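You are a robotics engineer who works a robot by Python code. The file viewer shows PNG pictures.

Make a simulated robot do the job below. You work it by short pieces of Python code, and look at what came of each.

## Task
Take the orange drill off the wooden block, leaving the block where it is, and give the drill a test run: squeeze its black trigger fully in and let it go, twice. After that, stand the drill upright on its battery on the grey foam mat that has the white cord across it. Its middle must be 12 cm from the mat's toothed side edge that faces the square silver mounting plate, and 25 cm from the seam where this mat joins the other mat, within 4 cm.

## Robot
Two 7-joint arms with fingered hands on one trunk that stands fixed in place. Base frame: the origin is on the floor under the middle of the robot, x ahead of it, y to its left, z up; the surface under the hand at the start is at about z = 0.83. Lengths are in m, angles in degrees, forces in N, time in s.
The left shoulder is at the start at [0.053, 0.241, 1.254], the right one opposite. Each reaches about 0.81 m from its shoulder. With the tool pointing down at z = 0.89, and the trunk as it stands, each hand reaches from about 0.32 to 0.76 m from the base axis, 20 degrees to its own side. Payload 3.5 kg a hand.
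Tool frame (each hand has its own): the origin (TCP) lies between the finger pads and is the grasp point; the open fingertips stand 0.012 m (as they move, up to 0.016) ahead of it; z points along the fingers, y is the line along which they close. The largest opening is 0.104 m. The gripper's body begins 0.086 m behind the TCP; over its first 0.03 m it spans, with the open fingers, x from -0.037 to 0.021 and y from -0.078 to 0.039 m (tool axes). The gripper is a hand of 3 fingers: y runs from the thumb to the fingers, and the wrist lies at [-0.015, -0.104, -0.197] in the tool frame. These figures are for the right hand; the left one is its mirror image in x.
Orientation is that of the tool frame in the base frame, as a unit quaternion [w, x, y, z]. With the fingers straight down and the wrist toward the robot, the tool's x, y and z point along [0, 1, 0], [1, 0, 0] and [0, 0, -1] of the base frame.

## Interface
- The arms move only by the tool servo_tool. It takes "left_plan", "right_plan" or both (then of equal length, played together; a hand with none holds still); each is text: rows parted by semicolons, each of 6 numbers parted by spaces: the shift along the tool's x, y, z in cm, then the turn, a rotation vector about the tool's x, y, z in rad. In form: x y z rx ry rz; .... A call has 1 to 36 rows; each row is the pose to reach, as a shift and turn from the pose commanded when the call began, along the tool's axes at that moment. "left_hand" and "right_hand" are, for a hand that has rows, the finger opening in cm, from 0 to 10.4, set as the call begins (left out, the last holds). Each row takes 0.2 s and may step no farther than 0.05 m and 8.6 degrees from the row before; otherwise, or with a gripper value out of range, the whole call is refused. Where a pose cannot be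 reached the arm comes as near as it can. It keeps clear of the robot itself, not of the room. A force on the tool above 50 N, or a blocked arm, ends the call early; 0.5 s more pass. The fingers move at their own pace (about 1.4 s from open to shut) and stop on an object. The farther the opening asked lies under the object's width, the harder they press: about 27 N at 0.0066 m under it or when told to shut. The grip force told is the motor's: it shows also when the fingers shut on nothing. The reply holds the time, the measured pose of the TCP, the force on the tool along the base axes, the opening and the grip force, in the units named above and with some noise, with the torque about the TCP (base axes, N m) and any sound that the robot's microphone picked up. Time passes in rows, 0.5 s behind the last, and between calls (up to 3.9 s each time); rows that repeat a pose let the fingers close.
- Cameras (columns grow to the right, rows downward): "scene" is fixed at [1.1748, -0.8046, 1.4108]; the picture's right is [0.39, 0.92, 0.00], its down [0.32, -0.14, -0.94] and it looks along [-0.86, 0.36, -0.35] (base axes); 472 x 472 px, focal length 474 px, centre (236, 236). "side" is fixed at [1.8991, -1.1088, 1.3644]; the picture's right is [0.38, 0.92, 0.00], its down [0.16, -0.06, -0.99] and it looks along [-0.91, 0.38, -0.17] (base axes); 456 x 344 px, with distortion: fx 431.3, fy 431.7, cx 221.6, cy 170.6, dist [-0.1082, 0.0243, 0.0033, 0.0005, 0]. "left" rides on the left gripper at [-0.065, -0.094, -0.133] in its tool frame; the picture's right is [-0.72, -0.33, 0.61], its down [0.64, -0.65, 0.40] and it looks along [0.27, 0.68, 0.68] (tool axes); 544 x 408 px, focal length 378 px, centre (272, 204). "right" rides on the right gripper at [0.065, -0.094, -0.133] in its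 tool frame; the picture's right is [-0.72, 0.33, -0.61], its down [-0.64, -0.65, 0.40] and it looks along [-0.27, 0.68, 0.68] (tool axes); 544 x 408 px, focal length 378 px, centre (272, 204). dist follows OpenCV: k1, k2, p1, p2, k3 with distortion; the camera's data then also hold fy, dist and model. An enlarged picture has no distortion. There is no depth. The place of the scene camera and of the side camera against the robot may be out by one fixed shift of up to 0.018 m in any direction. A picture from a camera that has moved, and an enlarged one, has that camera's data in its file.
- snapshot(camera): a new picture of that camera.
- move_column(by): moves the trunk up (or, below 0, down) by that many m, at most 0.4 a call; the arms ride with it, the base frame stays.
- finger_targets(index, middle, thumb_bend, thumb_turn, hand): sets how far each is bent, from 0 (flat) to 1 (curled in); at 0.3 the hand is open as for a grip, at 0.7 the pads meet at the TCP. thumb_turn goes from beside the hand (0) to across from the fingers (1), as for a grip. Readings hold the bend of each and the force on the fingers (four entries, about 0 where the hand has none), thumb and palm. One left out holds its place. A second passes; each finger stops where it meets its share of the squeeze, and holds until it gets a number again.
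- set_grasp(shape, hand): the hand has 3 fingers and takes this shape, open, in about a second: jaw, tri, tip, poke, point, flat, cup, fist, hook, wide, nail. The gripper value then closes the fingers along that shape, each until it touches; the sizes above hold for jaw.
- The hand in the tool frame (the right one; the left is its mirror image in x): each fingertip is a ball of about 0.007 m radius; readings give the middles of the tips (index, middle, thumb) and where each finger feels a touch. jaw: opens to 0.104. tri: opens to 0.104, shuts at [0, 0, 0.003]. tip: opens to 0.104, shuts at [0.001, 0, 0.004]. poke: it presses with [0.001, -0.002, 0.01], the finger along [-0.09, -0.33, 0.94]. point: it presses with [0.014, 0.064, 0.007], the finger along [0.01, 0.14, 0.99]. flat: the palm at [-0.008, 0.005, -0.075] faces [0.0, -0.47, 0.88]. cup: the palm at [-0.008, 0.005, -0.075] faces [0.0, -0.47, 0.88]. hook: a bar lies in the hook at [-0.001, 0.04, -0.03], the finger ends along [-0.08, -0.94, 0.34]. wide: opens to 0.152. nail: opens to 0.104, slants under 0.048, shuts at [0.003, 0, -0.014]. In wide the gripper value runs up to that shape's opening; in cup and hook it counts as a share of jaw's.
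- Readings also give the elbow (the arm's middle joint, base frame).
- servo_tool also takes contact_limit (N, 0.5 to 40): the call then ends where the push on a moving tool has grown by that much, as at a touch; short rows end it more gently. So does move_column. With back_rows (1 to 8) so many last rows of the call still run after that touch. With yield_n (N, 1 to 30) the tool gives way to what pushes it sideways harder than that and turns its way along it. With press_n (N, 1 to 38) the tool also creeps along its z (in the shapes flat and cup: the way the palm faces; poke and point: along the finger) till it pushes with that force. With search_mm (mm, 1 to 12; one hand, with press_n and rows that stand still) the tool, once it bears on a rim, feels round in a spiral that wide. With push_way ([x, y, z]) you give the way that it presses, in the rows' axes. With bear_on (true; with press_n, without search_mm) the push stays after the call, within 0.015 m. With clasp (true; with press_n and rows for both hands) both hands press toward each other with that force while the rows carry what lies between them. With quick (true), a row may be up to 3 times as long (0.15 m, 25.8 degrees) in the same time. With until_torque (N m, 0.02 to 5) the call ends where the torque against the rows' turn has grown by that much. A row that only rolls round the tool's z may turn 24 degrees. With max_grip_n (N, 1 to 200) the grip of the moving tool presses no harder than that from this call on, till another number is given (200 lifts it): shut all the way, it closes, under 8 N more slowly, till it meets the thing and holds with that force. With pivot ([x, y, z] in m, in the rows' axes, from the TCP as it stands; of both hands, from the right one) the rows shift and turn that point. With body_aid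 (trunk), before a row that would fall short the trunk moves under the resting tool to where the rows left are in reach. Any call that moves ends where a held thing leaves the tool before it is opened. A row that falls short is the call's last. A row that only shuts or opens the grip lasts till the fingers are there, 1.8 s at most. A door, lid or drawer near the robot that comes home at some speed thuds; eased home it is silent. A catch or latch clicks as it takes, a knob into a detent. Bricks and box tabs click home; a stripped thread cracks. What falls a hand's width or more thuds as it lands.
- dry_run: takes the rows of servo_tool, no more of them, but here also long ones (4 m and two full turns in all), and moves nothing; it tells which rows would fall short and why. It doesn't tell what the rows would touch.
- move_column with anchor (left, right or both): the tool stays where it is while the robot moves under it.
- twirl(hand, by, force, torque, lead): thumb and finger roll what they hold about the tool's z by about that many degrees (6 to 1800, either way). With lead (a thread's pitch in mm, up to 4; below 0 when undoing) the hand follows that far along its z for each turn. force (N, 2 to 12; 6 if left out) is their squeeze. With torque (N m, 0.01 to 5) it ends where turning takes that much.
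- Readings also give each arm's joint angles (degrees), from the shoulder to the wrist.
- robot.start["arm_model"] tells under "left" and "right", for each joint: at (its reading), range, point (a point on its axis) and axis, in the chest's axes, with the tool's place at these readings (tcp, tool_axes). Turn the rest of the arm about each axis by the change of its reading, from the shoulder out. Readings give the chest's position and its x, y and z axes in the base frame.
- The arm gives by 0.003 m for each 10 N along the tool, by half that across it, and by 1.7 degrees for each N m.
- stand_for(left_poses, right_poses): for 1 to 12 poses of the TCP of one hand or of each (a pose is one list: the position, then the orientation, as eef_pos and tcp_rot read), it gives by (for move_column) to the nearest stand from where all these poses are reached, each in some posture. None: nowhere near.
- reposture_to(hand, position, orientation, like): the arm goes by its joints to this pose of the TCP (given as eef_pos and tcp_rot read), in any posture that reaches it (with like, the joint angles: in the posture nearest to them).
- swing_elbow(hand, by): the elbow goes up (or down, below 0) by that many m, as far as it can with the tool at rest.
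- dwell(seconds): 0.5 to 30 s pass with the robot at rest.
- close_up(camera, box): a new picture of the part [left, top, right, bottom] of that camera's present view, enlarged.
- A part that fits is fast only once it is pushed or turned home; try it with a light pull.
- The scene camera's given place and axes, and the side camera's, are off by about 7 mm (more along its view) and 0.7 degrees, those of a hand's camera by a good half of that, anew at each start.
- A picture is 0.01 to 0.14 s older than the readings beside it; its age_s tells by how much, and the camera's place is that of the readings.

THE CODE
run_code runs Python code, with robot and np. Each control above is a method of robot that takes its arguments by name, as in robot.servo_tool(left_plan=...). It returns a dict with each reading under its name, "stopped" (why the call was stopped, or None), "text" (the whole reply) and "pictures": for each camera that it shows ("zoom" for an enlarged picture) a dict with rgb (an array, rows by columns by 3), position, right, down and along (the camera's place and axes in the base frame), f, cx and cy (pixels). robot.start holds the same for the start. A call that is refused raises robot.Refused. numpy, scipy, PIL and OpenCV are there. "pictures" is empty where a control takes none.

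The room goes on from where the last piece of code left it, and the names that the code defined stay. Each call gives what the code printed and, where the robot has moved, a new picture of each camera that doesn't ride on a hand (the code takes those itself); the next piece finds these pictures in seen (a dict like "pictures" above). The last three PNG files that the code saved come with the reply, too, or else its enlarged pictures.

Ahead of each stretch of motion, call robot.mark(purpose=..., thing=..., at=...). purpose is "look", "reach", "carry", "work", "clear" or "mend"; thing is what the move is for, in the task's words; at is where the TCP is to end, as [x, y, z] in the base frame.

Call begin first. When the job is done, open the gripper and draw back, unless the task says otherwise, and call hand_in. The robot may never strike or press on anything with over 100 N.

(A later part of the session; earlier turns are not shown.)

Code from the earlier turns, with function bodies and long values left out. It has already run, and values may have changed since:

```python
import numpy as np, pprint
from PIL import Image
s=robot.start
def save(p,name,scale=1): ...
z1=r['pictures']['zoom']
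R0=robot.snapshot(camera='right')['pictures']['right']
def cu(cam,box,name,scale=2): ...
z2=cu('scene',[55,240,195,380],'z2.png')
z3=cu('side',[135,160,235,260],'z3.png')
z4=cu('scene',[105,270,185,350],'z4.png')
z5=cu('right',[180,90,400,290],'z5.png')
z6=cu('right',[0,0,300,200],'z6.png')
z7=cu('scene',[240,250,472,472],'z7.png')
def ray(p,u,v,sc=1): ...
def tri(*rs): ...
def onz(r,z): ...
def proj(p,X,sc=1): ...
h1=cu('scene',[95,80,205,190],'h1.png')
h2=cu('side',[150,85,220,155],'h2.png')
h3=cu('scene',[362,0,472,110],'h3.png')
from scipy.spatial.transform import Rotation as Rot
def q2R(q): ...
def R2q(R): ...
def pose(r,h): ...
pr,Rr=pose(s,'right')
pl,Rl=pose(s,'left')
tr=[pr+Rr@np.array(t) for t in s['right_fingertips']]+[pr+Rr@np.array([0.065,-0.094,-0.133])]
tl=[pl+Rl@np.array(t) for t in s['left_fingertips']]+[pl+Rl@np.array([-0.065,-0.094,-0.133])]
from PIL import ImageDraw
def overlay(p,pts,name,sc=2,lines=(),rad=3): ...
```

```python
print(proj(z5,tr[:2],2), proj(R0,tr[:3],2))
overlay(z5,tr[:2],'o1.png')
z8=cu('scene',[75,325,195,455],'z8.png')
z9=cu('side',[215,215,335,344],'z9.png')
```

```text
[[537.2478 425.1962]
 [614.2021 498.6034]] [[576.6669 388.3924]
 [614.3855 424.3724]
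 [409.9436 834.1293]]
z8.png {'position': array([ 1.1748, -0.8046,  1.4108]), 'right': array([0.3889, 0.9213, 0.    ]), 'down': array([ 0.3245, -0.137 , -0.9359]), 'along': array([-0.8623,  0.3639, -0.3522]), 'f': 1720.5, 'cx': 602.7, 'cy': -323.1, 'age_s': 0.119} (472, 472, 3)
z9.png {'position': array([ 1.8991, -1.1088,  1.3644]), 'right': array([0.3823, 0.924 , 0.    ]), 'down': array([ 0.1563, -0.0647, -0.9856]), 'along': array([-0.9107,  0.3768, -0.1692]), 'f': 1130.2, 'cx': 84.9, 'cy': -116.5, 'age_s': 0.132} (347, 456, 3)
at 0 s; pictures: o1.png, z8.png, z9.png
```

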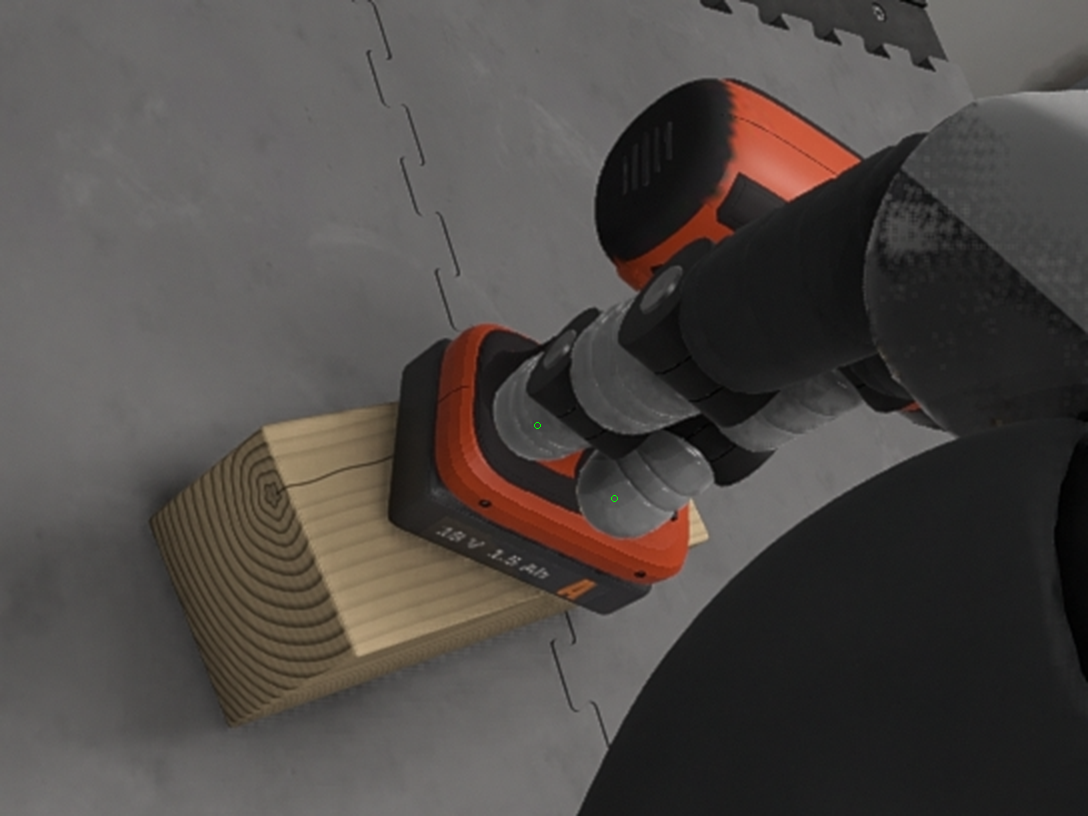

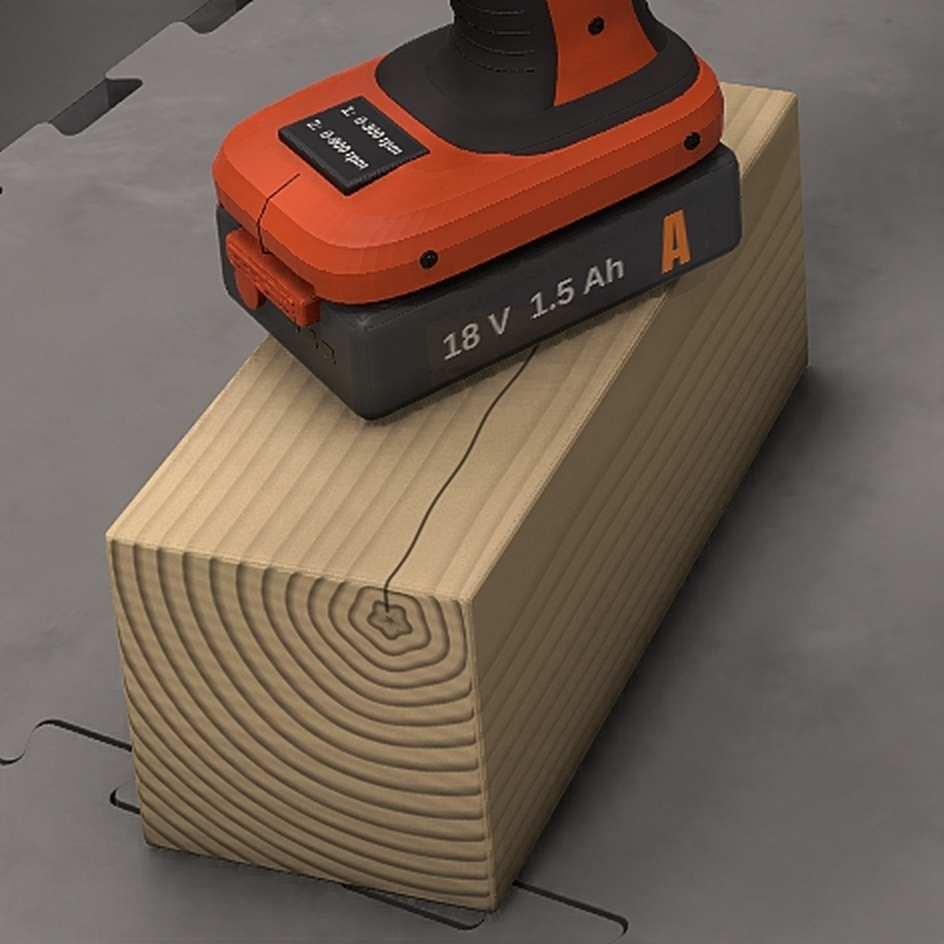

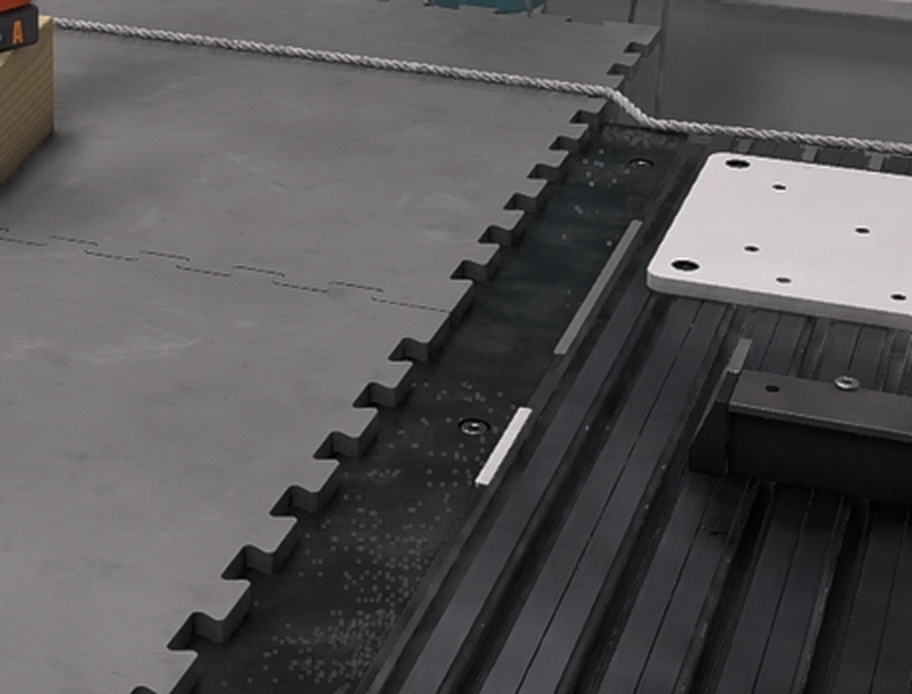

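```python
from scipy.optimize import least_squares
def corr(p,c):
    # c: 3 shift (camera axes), 3 rot (camera axes)
    A=np.stack([p['right'],p['down'],p['along']],1).astype(float)
    U,_,Vt=np.linalg.svd(A);A=U@Vt
    B=A@Rot.from_rotvec(c[3:]).as_matrix()
    q=dict(p); q['position']=np.array(p['position'])+A@c[:3]; q['right'],q['down'],q['along']=B.T
    return q
def Rz(a): return Rot.from_euler('z',a).as_matrix()
P0=dict(scene=np.zeros(6),side=np.zeros(6),right=np.zeros(6),
  blk=np.array([0.474,-0.69,np.radians(-37),0.19,0.083,0.083,0.83]),
  dr=np.array([0.465,-0.688,np.radians(-70.5)]), scr=np.array([0.071,0.032,0.038]),
  teeth=np.array([0.5436,-0.2367,np.radians(-44),0.0632]), tipoff=np.array([0.0]),
  chuck=np.array([0.12,0.19]), seamend=np.array([0.81,-0.48]), topz=np.array([0.21]))
def pack(P): return np.concatenate([np.ravel(P[k]) for k in P])
def unpack(x,P):
    o={};i=0
    for k in P: n=np.size(P[k]);o[k]=x[i:i+n].reshape(np.shape(P[k]));i+=n
    return o
def base_res(P):
    R=[]
    def ob(p,cam,X,uv,sig,sc=2): R.extend((proj(corr(p,P[cam]),X,sc)-np.array(uv))/sig)
    bx,by,bh,L,W,H,z0=P['blk']
    def B(a,b,c): return np.array([bx,by,z0])+Rz(bh)@np.array([a*L/2,b*W/2,c*H])
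    for k,uv in [((1,-1,1),(106,535)),((1,1,1),(472,601)),((-1,1,1),(798,91)),((1,-1,0),(145,846)),((1,1,0),(496,913)),((-1,1,0),(808,366))]: ob(z8,'scene',B(*k),uv,2.5)
    for k,uv in [((1,-1,1),(273,502)),((1,1,1),(437,515)),((-1,1,1),(556,403)),((1,-1,0),(278,665)),((1,1,0),(439,679)),((-1,1,0),(557,551))]: ob(z3,'side',B(*k),uv,2)
    for k,uv in [((-1,1,1),(263,426)),((-1,-1,1),(356,657)),((-1,1,0),(150,520)),((-1,-1,0),(231,727)),((1,-1,1),(709,539))]: ob(z5,'right',B(*k),uv,2)
    tx,ty,th,tp=P['teeth']
    def T(i): return np.array([tx+i*tp*np.cos(th),ty+i*tp*np.sin(th),z0])
    for i,uv in enumerate([(183,46),(341,91),(479,130),(600,164),(709,195),(805,221)]): ob(z6,'right',T(i),uv,3)
    for i,uv in enumerate([(532,532),(514,609),(494,697),(469,796),(441,910)]): ob(z7,'scene',T(i),uv,3)
    for i,uv in enumerate([(570,123),(549,149),(527,177),(504,209),(478,242),(451,278)]): ob(z9,'side',T(i),uv,3)
    X=np.r_[P['seamend'],z0]; ob(z6,'right',X,(866,223),2); ob(z9,'side',X,(450,311),3)
    dx,dy,dh=P['dr']
    def D(a,b,c): return np.array([dx,dy,z0+H])+Rz(dh)@np.array([a,b,c])
    sl,sw,sh=P['scr']
    for p,cam,side,f_,r_ in [(z2,'scene',1,(499,814),(743,704)),(z3,'side',1,(409,398),(519,373)),(z5,'right',-1,(640,574),(484,503))]:
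        ob(p,cam,D(sl/2,side*sw,sh),f_,1.5); ob(p,cam,D(-sl/2,side*sw,sh),r_,1.5)
    X=D(P['chuck'][0],0,P['chuck'][1]); ob(z2,'scene',X,(62,383),3); ob(z3,'side',X,(232,160),2)
    # mid-plane: height of rear top seam
    for p,cam,uv in [(z5,'right',(835,172)),(z2,'scene',(620,102))]:
        o,d=ray(corr(p,P[cam]),*uv,2); n=Rz(dh)[:,1]; t=(D(0,0,0)-o)@n/(d@n); R.append(((o+t*d)[2]-z0-H-P['topz'][0])/0.002)
    to=P['tipoff'][0]
    for X,uv in zip(tr[:3],[(556,882),(487,898),(424,783)]): ob(h1,'scene',X+Rr[:,2]*to,uv,4)
    for X,uv in zip(tr[:3],[(494,595),(455,600),(400,566)]): ob(h2,'side',X+Rr[:,2]*to,uv,3)
    for X,uv in zip(tl[:3],[(778,901),(845,908),(408,856)]): ob(h3,'scene',X+Rl[:,2]*to,uv,5)
    for X,uv in zip(tr[:2],[(543,411),(626,489)]): ob(z5,'right',X+Rr[:,2]*to,uv,5)
    for c in ('scene','side'):
        R.extend(P[c][:3]/np.array([0.01,0.01,0.015])); R.extend(P[c][3:]/np.radians(0.5))
    R.extend(P['right'][:3]/0.003); R.extend(P['right'][3:]/np.radians(0.3)); R.append(to/0.002)
    return R
sol=least_squares(lambda x:np.array(base_res(unpack(x,P0))),pack(P0),x_scale=0.01)
P=unpack(sol.x,P0); sd=unpack(np.sqrt(np.diag(np.linalg.inv(sol.jac.T@sol.jac))),P0)
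for k in P: print(k,P[k],sd[k])
print(2*sol.cost,len(sol.fun)); print(np.round(sol.fun,1))
print(np.degrees([P['dr'][2],P['blk'][2],P['teeth'][2]]))
```

```text
scene [ 0.0072 -0.0005  0.0133  0.0073 -0.0044 -0.007 ] [0.0035 0.0029 0.0015 0.0028 0.0034 0.0013]
side [ 0.0036 -0.0044  0.0068 -0.0013 -0.0074 -0.0004] [0.0058 0.0045 0.0042 0.0026 0.0033 0.0021]
right [-0.0007 -0.0001 -0.0005 -0.0081 -0.0027  0.004 ] [0.0013 0.001  0.0021 0.0028 0.0029 0.0026]
blk [ 0.4647 -0.6847 -0.6293  0.1982  0.0841  0.0837  0.8307] [0.0013 0.0009 0.0038 0.0007 0.0005 0.0006 0.0023]
dr [ 0.4576 -0.6818 -1.2257] [0.0012 0.0009 0.0085]
scr [0.07   0.036  0.0394] [0.0005 0.0006 0.0006]
teeth [ 0.5384 -0.2399 -0.784   0.0625] [0.0016 0.0019 0.0051 0.0003]
tipoff [0.0001] [0.0017]
chuck [0.1113 0.1666] [0.0008 0.001 ]
seamend [ 0.8022 -0.4844] [0.0025 0.0022]
topz [0.1944] [0.0016]
28.389384294017827 131
[ 0.1  0.3 -0.6 -0.2 -0.7  1.7  0.4 -0.5  0.4  0.6 -0.2 -0.9  0.1 -0.3
 -0.3 -0.3  0.2 -0.1 -0.2 -0.2  0.1  0.4  0.4 -0.6  0.1 -0.3  1.1 -0.7
 -1.2 -0.2 -0.6  1.  -0.  -0.1 -0.3 -0.1  0.  -0.1  0.2 -0.   0.5  0.2
  0.1  0.   0.2  0.5  0.   0.4 -0.1  0.2 -0.3 -0.2  0.2 -0.4  0.6 -0.5
 -0.3 -0.1 -0.   0.1  0.1  0.3 -0.1 -0.1  0.2  0.   0.   0.   0.   0.2
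  0.2 -0.  -0.1 -0.3  0.2  0.  -0.   0.4  0.   0.2 -0.2  0.2  0.4 -0.2
 -0.1  0.4  0.3 -0.5  0.4 -0.4 -0.2  0.5  0.9 -1.  -0.3 -0.3 -0.3  0.4
  0.6  0.1 -0.9  0.  -0.   0.3 -0.5 -0.4  0.7  0.3  0.5  0.4 -0.7 -0.6
  0.7 -0.1  0.9  0.8 -0.5 -0.8  0.4 -0.4  0.5 -0.2 -0.9 -0.  -0.2 -0.
 -0.2 -1.5 -0.5  0.8  0. ]
[-70.2262 -36.0547 -44.9186]
at 0 s; pictures: none, as the robot has not moved
```

```python
C=lambda p,c: corr(p,P[c])
Do=np.array([P['dr'][0],P['dr'][1],P['blk'][6]+P['blk'][5]]); DR=Rz(P['dr'][2])
def dray(p,c,u,v,sc=2):
    o,d=ray(C(p,c),u,v,sc); return DR.T@(o-Do),DR.T@d
def ony(r,y):
    o,d=r; return o+d*(y-o[1])/d[1]
def sym(r1,r2):
    m=np.array([1,-1,1]); return tri(r1,(r2[0]*m,r2[1]*m))
print('view dir',dray(z4,'scene',400,500)[1],dray(z3,'side',440,260)[1])
S=lambda u,v:dray(z4,'scene',u,v)
print('trig bottom front',sym(S(205,499),S(158,467)))
print('trig mid front',sym(S(198,440),S(160,415)))
print('lip top front',sym(S(243,520),S(160,472)))
print('upper lip',sym(S(118,388),S(85,360)))
for n,uv,y in [('trig rear bottom',(320,457),0.008),('trig rear top',(303,345),0.008),('trig front top',(185,380),0.008),('lip front bottom',(247,541),0.013),('lip rear',(362,495),0.013),('sw',(430,359),0.023),('sw',(486,340),0.023),('sw top',(425,325),0.023),('screw',(496,356),0.015),('screw',(555,691),0.015),('bo',(435,497),0.016),('bo',(492,820),0.018),('label',(372,213),0.027),('label',(660,120),0.027)]:
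    print(n,ony(S(*uv),y))
# silhouettes: closest approach lines
for uv in [(282,540),(300,590),(320,660),(325,700),(600,240),(565,310),(570,360),(590,450),(615,570),(640,660),(660,690)]:
    print(uv,ony(S(*uv),0), ony(S(*uv),-0.01 if uv[0]<400 else 0.01))
z10=cu('side',[162,180,202,220],'z10.png')
# rectified side view
import cv2
def rect(p,c,y,name,xr=(-0.09,0.13),zr=(-0.01,0.21),res=0.00025):
    xs=np.arange(xr[1],xr[0],-res); zs=np.arange(zr[1],zr[0],-res)
    X,Z=np.meshgrid(xs,zs); Pw=Do+np.stack([X,np.full_like(X,y),Z],-1)@DR.T
    uv=proj(C(p,c),Pw).astype(np.float32)-0.5
    im=cv2.remap(np.asarray(p['rgb']).astype(np.uint8),uv[...,0],uv[...,1],cv2.INTER_CUBIC)
    im=Image.fromarray(im);d=ImageDraw.Draw(im)
    for x in np.arange(-0.08,0.13,0.02): u=(xr[1]-x)/res; d.line([(u,0),(u,im.height)],fill=(0,200,200)); d.text((u+2,2),'%d'%round(x*1000),fill=(255,255,0))
    for z in np.arange(0,0.21,0.02): v=(zr[1]-z)/res; d.line([(0,v),(im.width,v)],fill=(0,200,200)); d.text((2,v+2),'%d'%round(z*1000),fill=(255,255,0))
    im.save(name)
rect(z3,'side',0,'r1.png'); rect(z2,'scene',0,'r2.png')
```

```text
view dir [-0.4298 -0.7638 -0.4816] [-0.5786 -0.7823 -0.2307]
trig bottom front (array([0.0239, 0.0063, 0.1109]), [0.0001, 0.0001])
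trig mid front (array([0.0235, 0.005 , 0.1194]), [0.0001, 0.0001])
lip top front (array([0.0211, 0.0105, 0.1079]), [0.0007, 0.0007])
upper lip (array([0.0342, 0.0048, 0.1314]), [0.0002, 0.0002])
trig rear bottom [0.0068 0.008  0.1119]
trig rear top [0.008  0.008  0.1298]
trig front top [0.0261 0.008  0.1308]
lip front bottom [0.0216 0.013  0.1065]
lip rear [0.0036 0.013  0.1069]
sw [-0.0028  0.023   0.1297]
sw [-0.0117  0.023   0.1295]
sw top [-0.0024  0.023   0.1351]
screw [-0.0179  0.015   0.1217]
screw [-0.0238  0.015   0.0655]
bo [-0.0061  0.016   0.1042]
bo [-0.0104  0.018   0.0511]
label [0.0066 0.027  0.1565]
label [-0.0392  0.027   0.1557]
(282, 540) [0.0094 0.     0.0964] [ 0.0041 -0.01    0.0902]
(300, 590) [0.0073 0.     0.0876] [ 0.0019 -0.01    0.0812]
(320, 660) [0.005  0.     0.0754] [-0.0004 -0.01    0.0688]
(325, 700) [0.0047 0.     0.0688] [-0.0007 -0.01    0.062 ]
(600, 240) [-0.0451  0.      0.125 ] [-0.0389  0.01    0.1308]
(565, 310) [-0.0385  0.      0.1159] [-0.0325  0.01    0.1219]
(570, 360) [-0.0389  0.      0.1077] [-0.0328  0.01    0.1138]
(590, 450) [-0.0413  0.      0.0921] [-0.0352  0.01    0.0985]
(615, 570) [-0.0443  0.      0.0709] [-0.0381  0.01    0.0776]
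(640, 660) [-0.0477  0.      0.0543] [-0.0415  0.01    0.0613]
(660, 690) [-0.0509  0.      0.0479] [-0.0446  0.01    0.055 ]
z10.png {'position': array([ 1.8991, -1.1088,  1.3644]), 'right': array([0.3823, 0.924 , 0.    ]), 'down': array([ 0.1563, -0.0647, -0.9856]), 'along': array([-0.9107,  0.3768, -0.1692]), 'f': 3738.5, 'cx': 572.1, 'cy': -81.7, 'age_s': 0.132} (347, 456, 3)
at 0 s; pictures: z10.png, r1.png, r2.png
```

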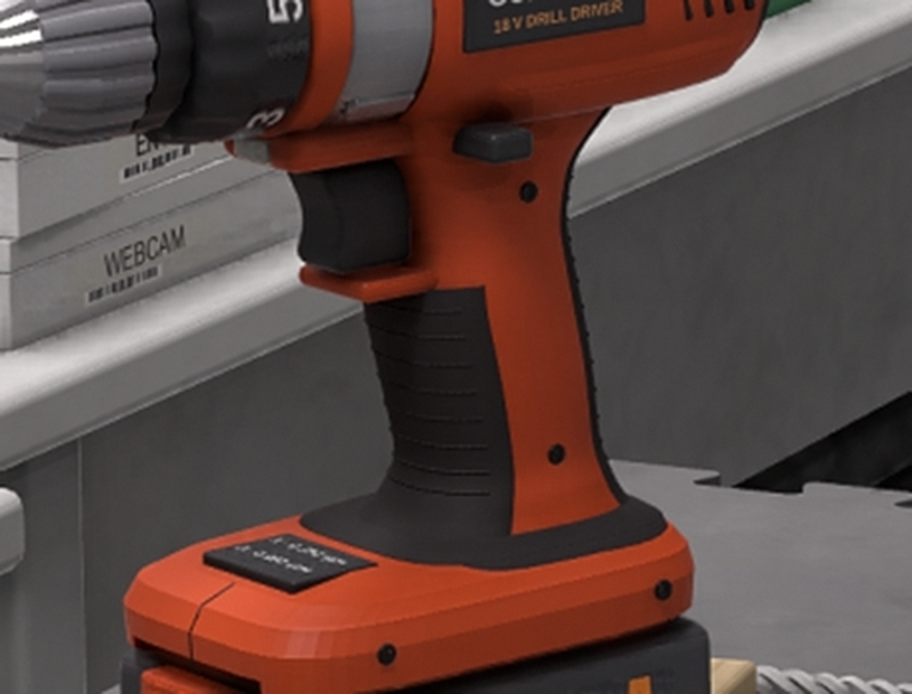

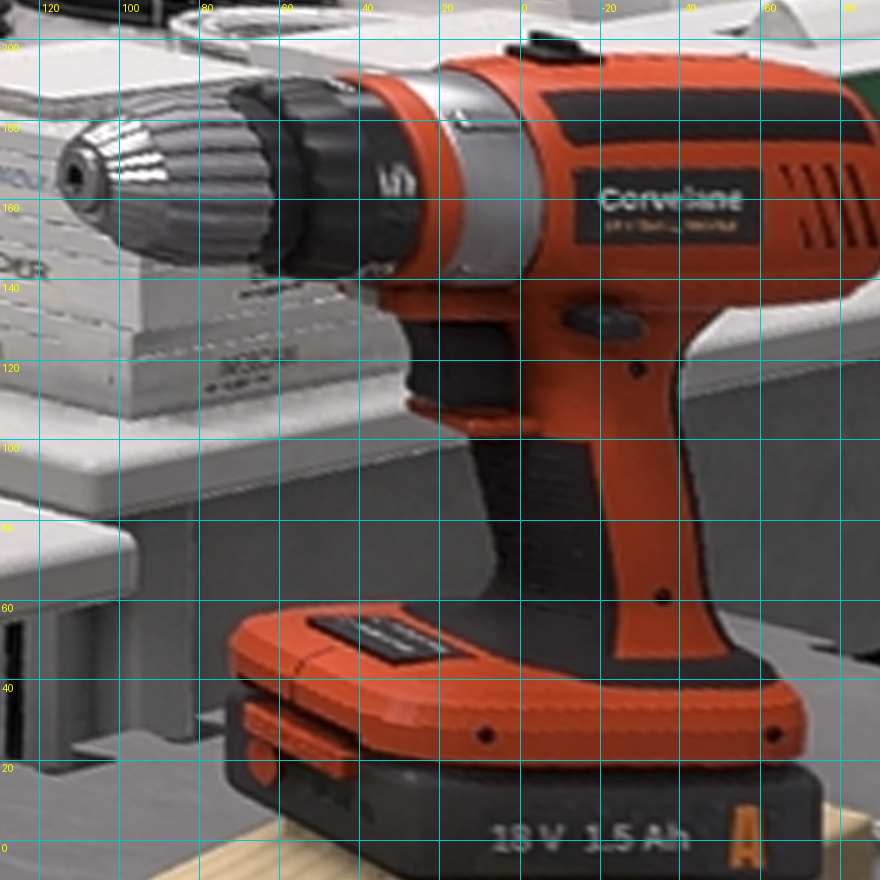

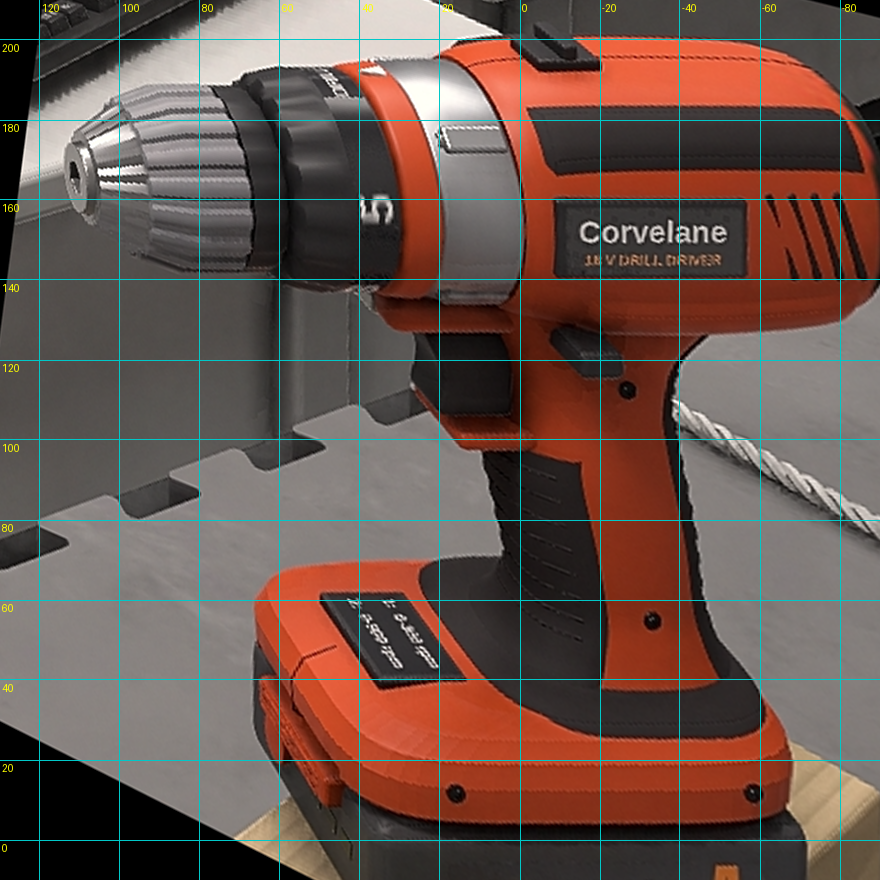

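```python
def tray(p,c,u,v,pp,RR,mirror=False,sc=2):
    o,d=ray(C(p,c),u,v,sc); o=RR.T@(o-pp); d=RR.T@d
    if mirror: o=o*[-1,1,1]; d=d*[-1,1,1]
    return o,d
J={'iK':((720,482),(535,515)),'iP':((750,700),(545,705)),'iD':((768,820),(555,812)),'iT':((778,901),(556,882)),
   'mK':((820,478),(448,522)),'mP':((895,675),(483,703)),'mD':((880,825),(491,838)),'mT':((845,908),(487,898)),
   'tD':((435,762),(432,708)),'tT':((408,856),(424,783))}
H={}
for k,(a,b) in J.items():
    H[k],e=tri(tray(h3,'scene',*a,pl,Rl,True),tray(h1,'scene',*b,pr,Rr)); print(k,H[k],e)
for f in 'im':
    print([np.linalg.norm(H[f+a]-H[f+b]).round(4) for a,b in ('KP','PD','DT')])
for k,a,b in [('tB',(515,395),(200,365)),('tM',(485,620),(625,680)),('tD',(435,762),(462,768))]:
    print(k,tri(tray(h3,'scene',*a,pl,Rl,True),tray(R0,'right',*( (865,400) if k=='tB' else b),pr,Rr)))
overlay(R0,[pr+Rr@H[k] for k in H],'o1.png')
```

```text
iK [ 0.012   0.0309 -0.0801] [0.0004, 0.0004]
iP [ 0.0088  0.0449 -0.0372] [0.0002, 0.0002]
iD [ 0.0078  0.0538 -0.0133] [0.0001, 0.0001]
iT [0.0061 0.0583 0.0027] [0.0001, 0.0001]
mK [-0.0101  0.0361 -0.0808] [0.0, 0.0]
mP [-0.0103  0.0637 -0.0426] [0.0001, 0.0001]
mD [-0.0107  0.0662 -0.012 ] [0.0009, 0.0009]
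mT [-0.0112  0.06    0.0046] [0.0002, 0.0002]
tD [ 0.0017 -0.0529 -0.0192] [0.0004, 0.0004]
tT [-0.0002 -0.06    0.0022] [0.0002, 0.0002]
[np.float64(0.0452), np.float64(0.0255), np.float64(0.0168)]
[np.float64(0.0471), np.float64(0.0307), np.float64(0.0177)]
tB (array([ 0.0183, -0.0249, -0.0977]), [0.0001, 0.0001])
tM (array([ 0.0033, -0.042 , -0.0505]), [0.0007, 0.0007])
tD (array([ 0.0044, -0.0526, -0.0186]), [0.002, 0.002])
at 0 s; pictures: o1.png
```

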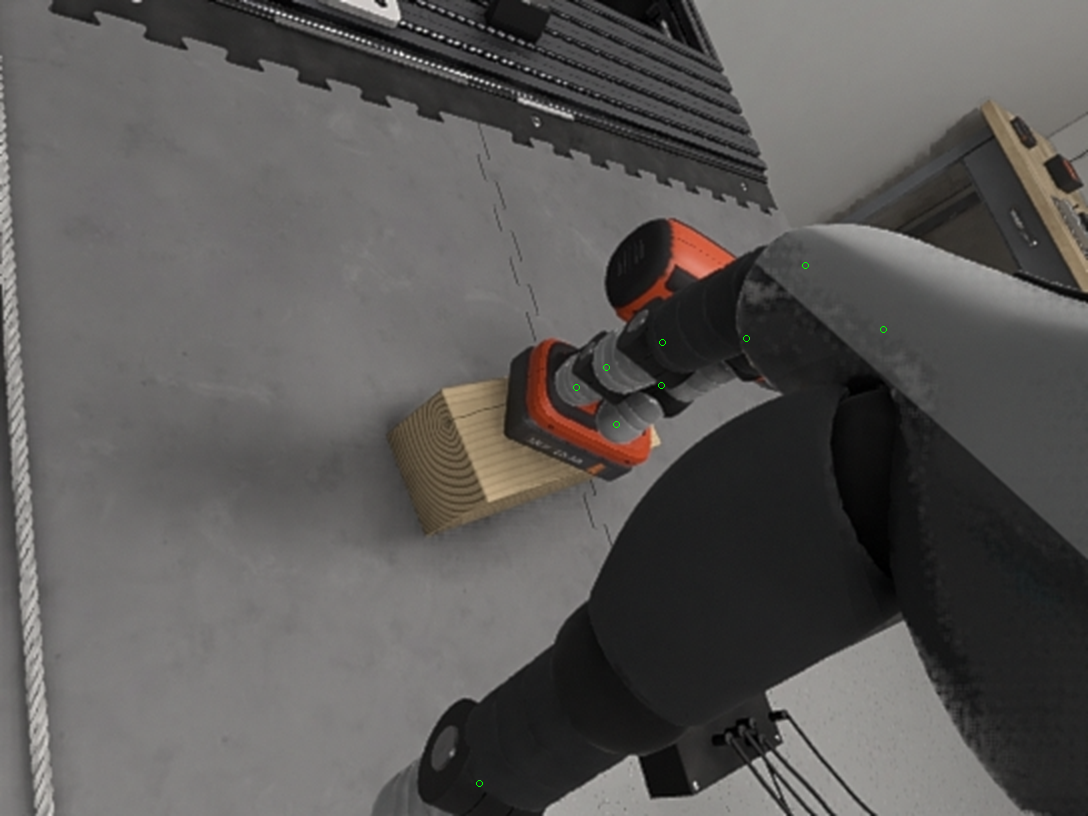

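```python
AM=s['arm_model']['right']
def chest(r): return np.array(r['chest position']), np.array(r['chest axes']).T
def fk(q,r=s,full=False):
    R=np.eye(3);t=np.zeros(3);pts=[];axs=[]
    for i in range(7):
        a=np.array(AM['axis'][i]);a=a/np.linalg.norm(a);p=np.array(AM['point'][i])
        pts.append(R@p+t);axs.append(R@a)
        Ri=Rot.from_rotvec(a*np.radians(q[i]-AM['at'][i])).as_matrix()
        t=t+R@(p-Ri@p);R=R@Ri
    cp,cR=chest(r)
    pos=cp+cR@(R@np.array(AM['tcp'])+t); RR=cR@R@np.array(AM['tool_axes']).T
    if full: return pos,RR,[cp+cR@p for p in pts],[cR@a for a in axs]
    return pos,RR
print(fk(s['right_joint angles']),pr)
rng=np.array(AM['range'])
def ik(pos,RR,q0,r=s,w=1e-4):
    def f(q):
        p,R=fk(q,r); return np.r_[(p-pos)*10,Rot.from_matrix(R@RR.T).as_rotvec(),w*(q-q0)]
    o=least_squares(f,np.clip(q0,rng[:,0]+.1,rng[:,1]-.1),bounds=(rng[:,0],rng[:,1])); return o.x,np.linalg.norm(o.fun[:6])
def Ry(a): return Rot.from_euler('y',a).as_matrix()
def Rx(a): return Rot.from_euler('x',a).as_matrix()
# tool in drill frame
def grip(alpha,phi,psi,yc,zc,zmid):
    R0_=np.array([[0,1,0],[0,0,1],[1,0,0]],float) # cols: x=up,y=fwd,z=left
    R=Rx(-np.radians(psi))@Ry(-np.radians(phi))@Rz(-np.radians(alpha))@R0_
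    # point of tool (x=-0.0107,yc,zc) on handle axis; middle finger height zmid at x_d=0.015
    hz=zmid-0.0305*np.tan(np.radians(phi))
    return np.array([-0.0155,0,hz])-R@np.array([-0.0107,yc,zc]),R
def rotx(pts,c,ang):
    return [c+Rx(ang)@(p-c) for p in pts]
def hand(bi,bm,bt):
    I=rotx([H['iK'],H['iP'],H['iD'],H['iT']],H['iK'],np.radians(34.2)*(bi-.3)/.4)
    M=rotx([H['mK'],H['mP'],H['mD'],H['mT']],H['mK'],np.radians(34)*(bm-.3)/.4)
    tB=np.array([0.012,-0.025,-0.098])
    T=rotx([tB,np.array([0.0033,-0.042,-0.0505]),H['tD'],H['tT']],tB,-np.radians(29)*(bt-.3)/.4)
    return I,M,T
print([f[-1] for f in hand(.7,.7,.7)])
def samples(F,rads):
    o=[]
    for i,r in enumerate(rads):
        for t in np.linspace(0,1,12): o.append(np.r_[F[i]*(1-t)+F[i+1]*t,r,i])
    return np.array(o)
def sdbox(p,lo,hi):
    c=(np.array(lo)+hi)/2;h=(np.array(hi)-lo)/2;q=np.abs(p-c)-h
    return np.linalg.norm(np.maximum(q,0),axis=-1)+np.minimum(q.max(-1),0)
th_=np.linspace(0,2*np.pi,240);EL=np.stack([0.023*np.cos(th_),0.016*np.sin(th_)],1)
def sdhandle(p):
    xc=-0.0155+(p[:,2]-0.095)*0.14
    q=np.stack([p[:,0]-xc,p[:,1]],1)
    d=np.linalg.norm(q[:,None]-EL[None],axis=-1).min(1)
    return np.where((q[:,0]/0.023)**2+(q[:,1]/0.016)**2<1,-d,d)
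PARTS={'lip':([0.0,-0.011,0.1053],[0.0212,0.011,0.1085]),'ulip':([0,-0.011,0.131],[0.038,0.011,0.139]),'trig':([0,-0.007,0.110],[0.024,0.007,0.131]),'trigin':([0,-0.007,0.110],[0.015,0.007,0.131]),'sw':([-0.013,-0.023,0.129],[-0.002,0.023,0.136])}
def clear(F,rads,t,R,part):
    S_=samples(F,rads);p=t+S_[:,:3]@R.T
    d=(sdhandle(p) if part=='handle' else sdbox(p,*PARTS[part]))-S_[:,3]
    i=d.argmin();return d[i],int(S_[i,4]),p[i]
FR=(0.009,0.008,0.007);TR=(0.016,0.009,0.008)
def touch(k,t,R,part):
    for b in np.arange(0.2,0.9,0.003):
        F=hand(b,b,b)[k];c=clear(F,TR if k==2 else FR,t,R,part)
        if c[0]<=0: return b,c
    return None,None
for al,ph,ps,yc,zc in [(12,12,0,0.002,-0.02),(12,15,0,0.002,-0.02),(12,0,0,0.002,-0.02),(20,12,0,0.002,-0.02),(5,12,0,0.002,-0.015),(12,12,0,0.002,-0.01),(5,12,0,0.002,0),(15,12,0,0.006,-0.018),(15,20,5,0.004,-0.018),(15,25,10,0.004,-0.018),(15,12,-3,0.004,-0.018)]:
    t,R=grip(al,ph,ps,yc,zc,0.096)
    bm,cm=touch(1,t,R,'handle');bt,ct=touch(2,t,R,'handle')
    gap=clear(hand(0,bm,0)[1],FR,t,R,'lip')[0]; t=t+[0,0,gap]
    bi,ci=touch(0,t,R,'trig');bi2,ci2=touch(0,t,R,'trigin')
    m=min(clear(hand(b,0,0)[0],FR,t,R,'lip')[0] for b in np.linspace(bi,bi2,8))
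    print((al,ph,ps,yc,zc),'bm %.2f'%bm,cm[1],cm[2],'bt %.2f'%bt,ct[1],ct[2],'bi %.2f %.2f'%(bi,bi2),ci2[1],ci2[2],'lip margin %.1f'%(m*1e3),'ulip %.1f'%(1e3*clear(hand(.3,0,0)[0],FR,t,R,'ulip')[0]),'hnd %.1f'%(1e3*clear(hand(bi2,0,0)[0],FR,t,R,'handle')[0]),'wrist',(t+R@[-0.015,-0.104,-0.197])[2].round(3))
```

```text
(array([ 0.1648, -0.5773,  1.1739]), array([[ 0.0018,  1.    ,  0.0004],
       [ 1.    , -0.0017,  0.0001],
       [ 0.0001,  0.0004, -1.    ]])) [ 0.1643 -0.5773  1.1738]
[array([0.0061, 0.007 , 0.0038]), array([-0.0112,  0.0082,  0.0034]), array([-0.0002, -0.007 ,  0.0066])]
(12, 12, 0, 0.002, -0.02) bm 0.63 1 [0.0153 0.0024 0.0961] bt 0.55 1 [-0.0469  0.0027  0.096 ] bi 0.27 0.35 1 [ 0.0225 -0.0098  0.1173] lip margin 0.7 ulip 4.1 hnd 5.7 wrist 0.057
(12, 15, 0, 0.002, -0.02) bm 0.63 1 [0.0152 0.0024 0.0961] bt 0.54 1 [-0.0475  0.0028  0.0926] bi 0.26 0.34 1 [ 0.0222 -0.0104  0.1177] lip margin 1.1 ulip 3.5 hnd 5.7 wrist 0.048
(12, 0, 0, 0.002, -0.02) bm 0.64 1 [0.0148 0.0053 0.096 ] bt 0.54 1 [-0.0452  0.0028  0.1088] bi 0.31 0.40 1 [ 0.0222 -0.01    0.116 ] lip margin -0.4 ulip 7.1 hnd 5.8 wrist 0.093
(20, 12, 0, 0.002, -0.02) bm 0.63 1 [0.0155 0.0007 0.0961] bt 0.55 1 [-0.046   0.0067  0.0962] bi 0.30 0.37 1 [ 0.0218 -0.0108  0.1174] lip margin 0.9 ulip 3.9 hnd 5.3 wrist 0.053
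(5, 12, 0, 0.002, -0.015) bm 0.61 2 [0.0094 0.0125 0.0945] bt 0.54 1 [-0.0473  0.0002  0.0956] bi 0.27 0.36 1 [ 0.0224 -0.0093  0.1169] lip margin 0.3 ulip 4.6 hnd 5.6 wrist 0.06
(12, 12, 0, 0.002, -0.01) bm 0.57 2 [0.0117 0.0093 0.0949] bt 0.55 1 [-0.0472  0.0018  0.0955] bi 0.31 0.38 1 [ 0.0223 -0.0102  0.1166] lip margin 0.1 ulip 5.2 hnd 5.9 wrist 0.056
(5, 12, 0, 0.002, 0) bm 0.52 2 [0.0134 0.0052 0.0951] bt 0.55 2 [-0.0464  0.0025  0.0944] bi 0.32 0.40 2 [ 0.0216 -0.0083  0.1155] lip margin -0.1 ulip 6.3 hnd 5.5 wrist 0.06
(15, 12, 0, 0.006, -0.018) bm 0.59 1 [0.0153 0.0016 0.0961] bt 0.59 1 [-0.0464  0.0052  0.0959] bi 0.25 0.33 1 [ 0.021  -0.0122  0.1173] lip margin 0.9 ulip 4.7 hnd 5.5 wrist 0.054
(15, 20, 5, 0.004, -0.018) bm 0.59 1 [0.0154 0.0022 0.096 ] bt 0.56 1 [-0.0479  0.0056  0.0862] bi 0.22 0.29 1 [ 0.0214 -0.0116  0.119 ] lip margin 2.5 ulip 3.7 hnd 5.3 wrist 0.042
(15, 25, 10, 0.004, -0.018) bm 0.58 1 [0.0156 0.0006 0.0964] bt 0.55 1 [-0.0489  0.0054  0.0792] bi 0.20 0.24 1 [ 0.0207 -0.0126  0.1204] lip margin 4.0 ulip 4.5 hnd 4.9 wrist 0.039
(15, 12, -3, 0.004, -0.018) bm 0.61 1 [0.0154 0.0012 0.0962] bt 0.57 1 [-0.0465  0.0049  0.0962] bi 0.28 0.35 1 [ 0.0219 -0.0108  0.1171] lip margin 0.5 ulip 4.5 hnd 5.7 wrist 0.048
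at 0 s; pictures: none, as the robot has not moved
```

```python
def evalg(al,ph,ps,yc,zc):
    t,R=grip(al,ph,ps,yc,zc,0.096)
    bm,cm=touch(1,t,R,'handle')
    gap=clear(hand(0,bm,0)[1],FR,t,R,'lip')[0]; t=t+[0,0,gap]
    bm,cm=touch(1,t,R,'handle');bt,ct=touch(2,t,R,'handle')
    bi,ci=touch(0,t,R,'trig');bi2,ci2=touch(0,t,R,'trigin')
    m=min(clear(hand(b,0,0)[0],FR,t,R,'lip')[0] for b in np.linspace(bi,bi2,8))
    u=clear(hand(bi-0.04,0,0)[0],FR,t,R,'ulip')[0]
    print((al,ph,ps,yc,zc),'bm %.2f'%bm,cm[1],cm[2],'bt %.2f'%bt,ct[1],ct[2],'bi %.2f %.2f'%(bi,bi2),ci2[2],'lipm %.1f'%(m*1e3),'ulip %.1f'%(1e3*u),'wrist',(t+R@[-0.015,-0.104,-0.197])[2].round(3))
    return t,R
for al in (12,20):
  for ph,ps in [(10,0),(10,4),(14,4),(14,8),(18,6),(18,10),(22,12)]:
    evalg(al,ph,ps,0.002,-0.02)
t,R=evalg(15,15,5,0.002,-0.02)
Gp=Do+DR@t;GR=DR@R
print(Gp,GR)
for q0 in ([20,30,0,70,0,0,0],[20,30,0,70,90,0,-90],[20,30,0,70,-90,0,90],[20,50,40,70,90,30,0],[20,20,-40,70,90,30,0]):
    q,e=ik(Gp,GR,np.array(q0,float)); print(q.round(0),e.round(4),fk(q,full=True)[2][3])
```

```text
(12, 10, 0, 0.002, -0.02) bm 0.63 1 [0.0155 0.0024 0.0967] bt 0.55 1 [-0.0467  0.0027  0.0987] bi 0.28 0.37 [ 0.0214 -0.0114  0.1169] lipm 0.4 ulip 3.6 wrist 0.063
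(12, 10, 4, 0.002, -0.02) bm 0.64 1 [0.0152 0.0029 0.0957] bt 0.55 1 [-0.0467  0.0032  0.0977] bi 0.27 0.35 [ 0.0223 -0.01    0.1171] lipm 0.6 ulip 3.7 wrist 0.072
(12, 14, 4, 0.002, -0.02) bm 0.63 1 [0.0151 0.003  0.0954] bt 0.54 1 [-0.0474  0.0031  0.093 ] bi 0.25 0.33 [ 0.022  -0.0106  0.1176] lipm 1.2 ulip 2.0 wrist 0.06
(12, 14, 8, 0.002, -0.02) bm 0.64 1 [0.0148 0.0035 0.0941] bt 0.54 1 [-0.0474  0.0035  0.0918] bi 0.23 0.32 [ 0.0218 -0.011   0.1177] lipm 1.2 ulip 2.1 wrist 0.07
(12, 18, 6, 0.002, -0.02) bm 0.63 1 [0.0151 0.0034 0.0946] bt 0.54 1 [-0.0482  0.0031  0.0875] bi 0.22 0.30 [ 0.0221 -0.0105  0.1184] lipm 1.9 ulip 0.1 wrist 0.054
(12, 18, 10, 0.002, -0.02) bm 0.63 1 [0.0148 0.0041 0.0932] bt 0.54 1 [-0.0482  0.0033  0.0863] bi 0.20 0.29 [ 0.0219 -0.0107  0.1185] lipm 2.0 ulip 0.2 wrist 0.063
(12, 22, 12, 0.002, -0.02) bm 0.62 1 [0.015  0.0021 0.0932] bt 0.53 1 [-0.0491  0.003   0.0806] bi 0.20 0.25 [ 0.0208 -0.0124  0.1197] lipm 3.3 ulip -0.8 wrist 0.057
(20, 10, 0, 0.002, -0.02) bm 0.63 1 [0.0157 0.0007 0.0971] bt 0.55 1 [-0.0458  0.0067  0.0993] bi 0.31 0.38 [ 0.0222 -0.0104  0.1172] lipm 0.7 ulip 4.2 wrist 0.06
(20, 10, 4, 0.002, -0.02) bm 0.63 1 [0.0154 0.0012 0.0962] bt 0.55 1 [-0.0458  0.0072  0.098 ] bi 0.30 0.37 [ 0.0216 -0.011   0.1172] lipm 0.7 ulip 3.7 wrist 0.068
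(20, 14, 4, 0.002, -0.02) bm 0.63 1 [0.0156 0.0012 0.0962] bt 0.55 1 [-0.0462  0.007   0.0936] bi 0.28 0.35 [ 0.0211 -0.0117  0.1178] lipm 1.4 ulip 2.4 wrist 0.055
(20, 14, 8, 0.002, -0.02) bm 0.63 1 [0.0153 0.0018 0.0951] bt 0.55 1 [-0.0465  0.0075  0.0921] bi 0.26 0.34 [ 0.0209 -0.0123  0.1181] lipm 1.6 ulip 1.8 wrist 0.063
(20, 18, 6, 0.002, -0.02) bm 0.62 1 [0.0152 0.0016 0.0955] bt 0.54 1 [-0.047   0.0072  0.0881] bi 0.25 0.33 [ 0.021  -0.0119  0.1186] lipm 2.2 ulip 0.8 wrist 0.046
(20, 18, 10, 0.002, -0.02) bm 0.62 1 [ 0.0154 -0.0005  0.095 ] bt 0.54 1 [-0.047   0.0073  0.0867] bi 0.23 0.31 [ 0.0209 -0.0123  0.119 ] lipm 2.6 ulip -0.1 wrist 0.055
(20, 22, 12, 0.002, -0.02) bm 0.61 1 [0.0154 0.0001 0.0945] bt 0.53 1 [-0.0479  0.0071  0.081 ] bi 0.20 0.28 [ 0.0208 -0.0123  0.1201] lipm 3.7 ulip -2.2 wrist 0.046
(15, 15, 5, 0.002, -0.02) bm 0.63 1 [0.0153 0.0014 0.0955] bt 0.54 1 [-0.0473  0.0047  0.0917] bi 0.25 0.33 [ 0.0221 -0.0103  0.1179] lipm 1.4 ulip 1.5 wrist 0.057
[ 0.472  -0.6605  1.0111] [[-0.0083  0.0935  0.9956]
 [ 0.272  -0.9579  0.0923]
 [ 0.9623  0.2716 -0.0175]]
[-6. 38. 25. 76. 47. 15. 69.] 0.0001 [ 0.0335 -0.4356  1.0228]
[-12.  52.  10.  76.  83.  29.  51.] 0.0003 [ 0.0251 -0.4807  1.0711]
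[  4.  25.  41.  76. -43.  14. 140.] 0.0 [ 0.0686 -0.3851  0.988 ]
[-12.  50.  12.  76.  80.  27.  52.] 0.0001 [ 0.0248 -0.4756  1.0646]
[-13.  59.   1.  76.  92.  37.  50.] 0.0001 [ 0.0304 -0.4991  1.0974]
at 0 s; pictures: none, as the robot has not moved
```

```python
from scipy.spatial.transform import Slerp
gt,gR=evalg(15,13,5,0.001,-0.02)
Gp=Do+DR@gt;GR=DR@gR
PRE=Gp-0.09*GR[:,2]+np.array([0,0,-0.004])
print(Gp,PRE)
def rows_from(cur,poses):
    p0,R0_=cur;out=[]
    for p,R in poses:
        out.append(' '.join('%.3f'%v for v in R0_.T@(p-p0)*100)+' '+' '.join('%.5f'%v for v in Rot.from_matrix(R0_.T@R).as_rotvec()))
    return '; '.join(out)
def ease(n):
    t=np.arange(1,n+1)/n; return 0.5*t+0.5*(3*t**2-2*t**3)
def line(a,b,n,ctrl=None):
    sl=Slerp([0,1],Rot.from_matrix([a[1],b[1]]));o=[]
    for t in ease(n):
        t=min(t,1.0)
        p=a[0]*(1-t)+b[0]*t if ctrl is None else a[0]*(1-t)**2+2*t*(1-t)*ctrl+b[0]*t*t
        o.append((p,sl(t).as_matrix()))
    return o
cur=(np.array([0.1643,-0.5773,1.1738]),np.array([[0,1,0],[1,0,0],[0,0,-1.]]))
print(np.degrees(Rot.from_matrix(cur[1].T@GR).magnitude()))
path1=line(cur,(PRE,GR),22,ctrl=PRE-0.09*GR[:,2]+np.array([0,0,0.04]))
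r=robot.dry_run(right_plan=rows_from(cur,path1)); print(r['text'])
q=np.array(s['right_joint angles'])
for p,R in path1:
    q,e=ik(p,R,q); F=fk(q,full=True); print(q.round(0),e.round(3),F[2][3].round(2),F[2][5].round(2))
print(robot.stand_for(right_poses=[list(PRE)+R2q(GR),list(Gp)+R2q(GR),list(Gp+[0.075,0.29,-0.084])+R2q(GR)]))
```

```text
(15, 13, 5, 0.001, -0.02) bm 0.64 1 [0.0154 0.0013 0.0955] bt 0.53 1 [-0.047   0.0047  0.094 ] bi 0.27 0.35 [ 0.0212 -0.0118  0.1175] lipm 1.0 ulip 2.4 wrist 0.064
[ 0.4723 -0.6619  1.0125] [ 0.3827 -0.67    1.0108]
108.6569633911361
every row is in reach
right fingertips at the last pose, as now bent (base frame): [[0.391, -0.724, 1.031], [0.392, -0.729, 1.014], [0.379, -0.612, 0.997]]
[139.  26.  76. 111.  81. 100.  44.] 0.0 [ 0.24 -0.4   1.44] [ 0.06 -0.6   1.36]
[139.  28.  78. 110.  83.  99.  46.] 0.0 [ 0.23 -0.41  1.44] [ 0.06 -0.61  1.35]
[140.  30.  80. 108.  85.  99.  49.] 0.0 [ 0.23 -0.42  1.43] [ 0.06 -0.62  1.33]
[141.  32.  83. 107.  88.  99.  52.] 0.0 [ 0.22 -0.43  1.43] [ 0.06 -0.63  1.32]
[142.  35.  85. 105.  90.  98.  55.] 0.0 [ 0.21 -0.44  1.42] [ 0.06 -0.64  1.3 ]
[142.  38.  88. 103.  93.  97.  58.] 0.0 [ 0.2  -0.45  1.42] [ 0.06 -0.65  1.28]
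[143.  41.  91. 101.  96.  96.  61.] 0.0 [ 0.19 -0.46  1.41] [ 0.06 -0.65  1.25]
[144.  44.  94.  99.  98.  95.  64.] 0.0 [ 0.18 -0.47  1.4 ] [ 0.06 -0.66  1.23]
[145.  47.  98.  98. 101.  93.  66.] 0.0 [ 0.17 -0.48  1.39] [ 0.07 -0.66  1.21]
[146.  51. 101.  96. 103.  92.  69.] 0.0 [ 0.16 -0.49  1.38] [ 0.07 -0.67  1.18]
[147.  54. 105.  95. 106.  90.  70.] 0.0 [ 0.15 -0.5   1.37] [ 0.08 -0.67  1.16]
[148.  58. 108.  93. 108.  89.  72.] 0.0 [ 0.14 -0.51  1.36] [ 0.08 -0.66  1.13]
[149.  61. 112.  92. 111.  87.  73.] 0.0 [ 0.13 -0.52  1.35] [ 0.09 -0.66  1.11]
[150.  64. 116.  91. 113.  85.  74.] 0.0 [ 0.12 -0.52  1.33] [ 0.1  -0.65  1.09]
[151.  68. 119.  90. 114.  83.  74.] 0.0 [ 0.12 -0.53  1.32] [ 0.11 -0.65  1.07]
[152.  71. 123.  89. 116.  82.  74.] 0.0 [ 0.11 -0.53  1.31] [ 0.12 -0.64  1.05]
[154.  75. 126.  89. 117.  80.  73.] 0.0 [ 0.1  -0.54  1.29] [ 0.13 -0.63  1.03]
[155.  78. 130.  88. 118.  79.  73.] 0.0 [ 0.09 -0.54  1.28] [ 0.14 -0.62  1.02]
[156.  82. 132.  87. 119.  77.  72.] 0.0 [ 0.08 -0.54  1.26] [ 0.15 -0.61  1.  ]
[158.  85. 135.  87. 120.  76.  71.] 0.0 [ 0.07 -0.54  1.25] [ 0.16 -0.6   0.99]
[160.  88. 137.  86. 120.  75.  70.] 0.0 [ 0.07 -0.54  1.24] [ 0.17 -0.6   0.98]
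[161.  90. 138.  86. 121.  75.  69.] 0.0 [ 0.07 -0.54  1.23] [ 0.18 -0.59  0.98]
{'stopped': None, 'text': 'by: -0.1', 'by': -0.1, 'pictures': {}}
at 0 s; pictures: scene, side
```

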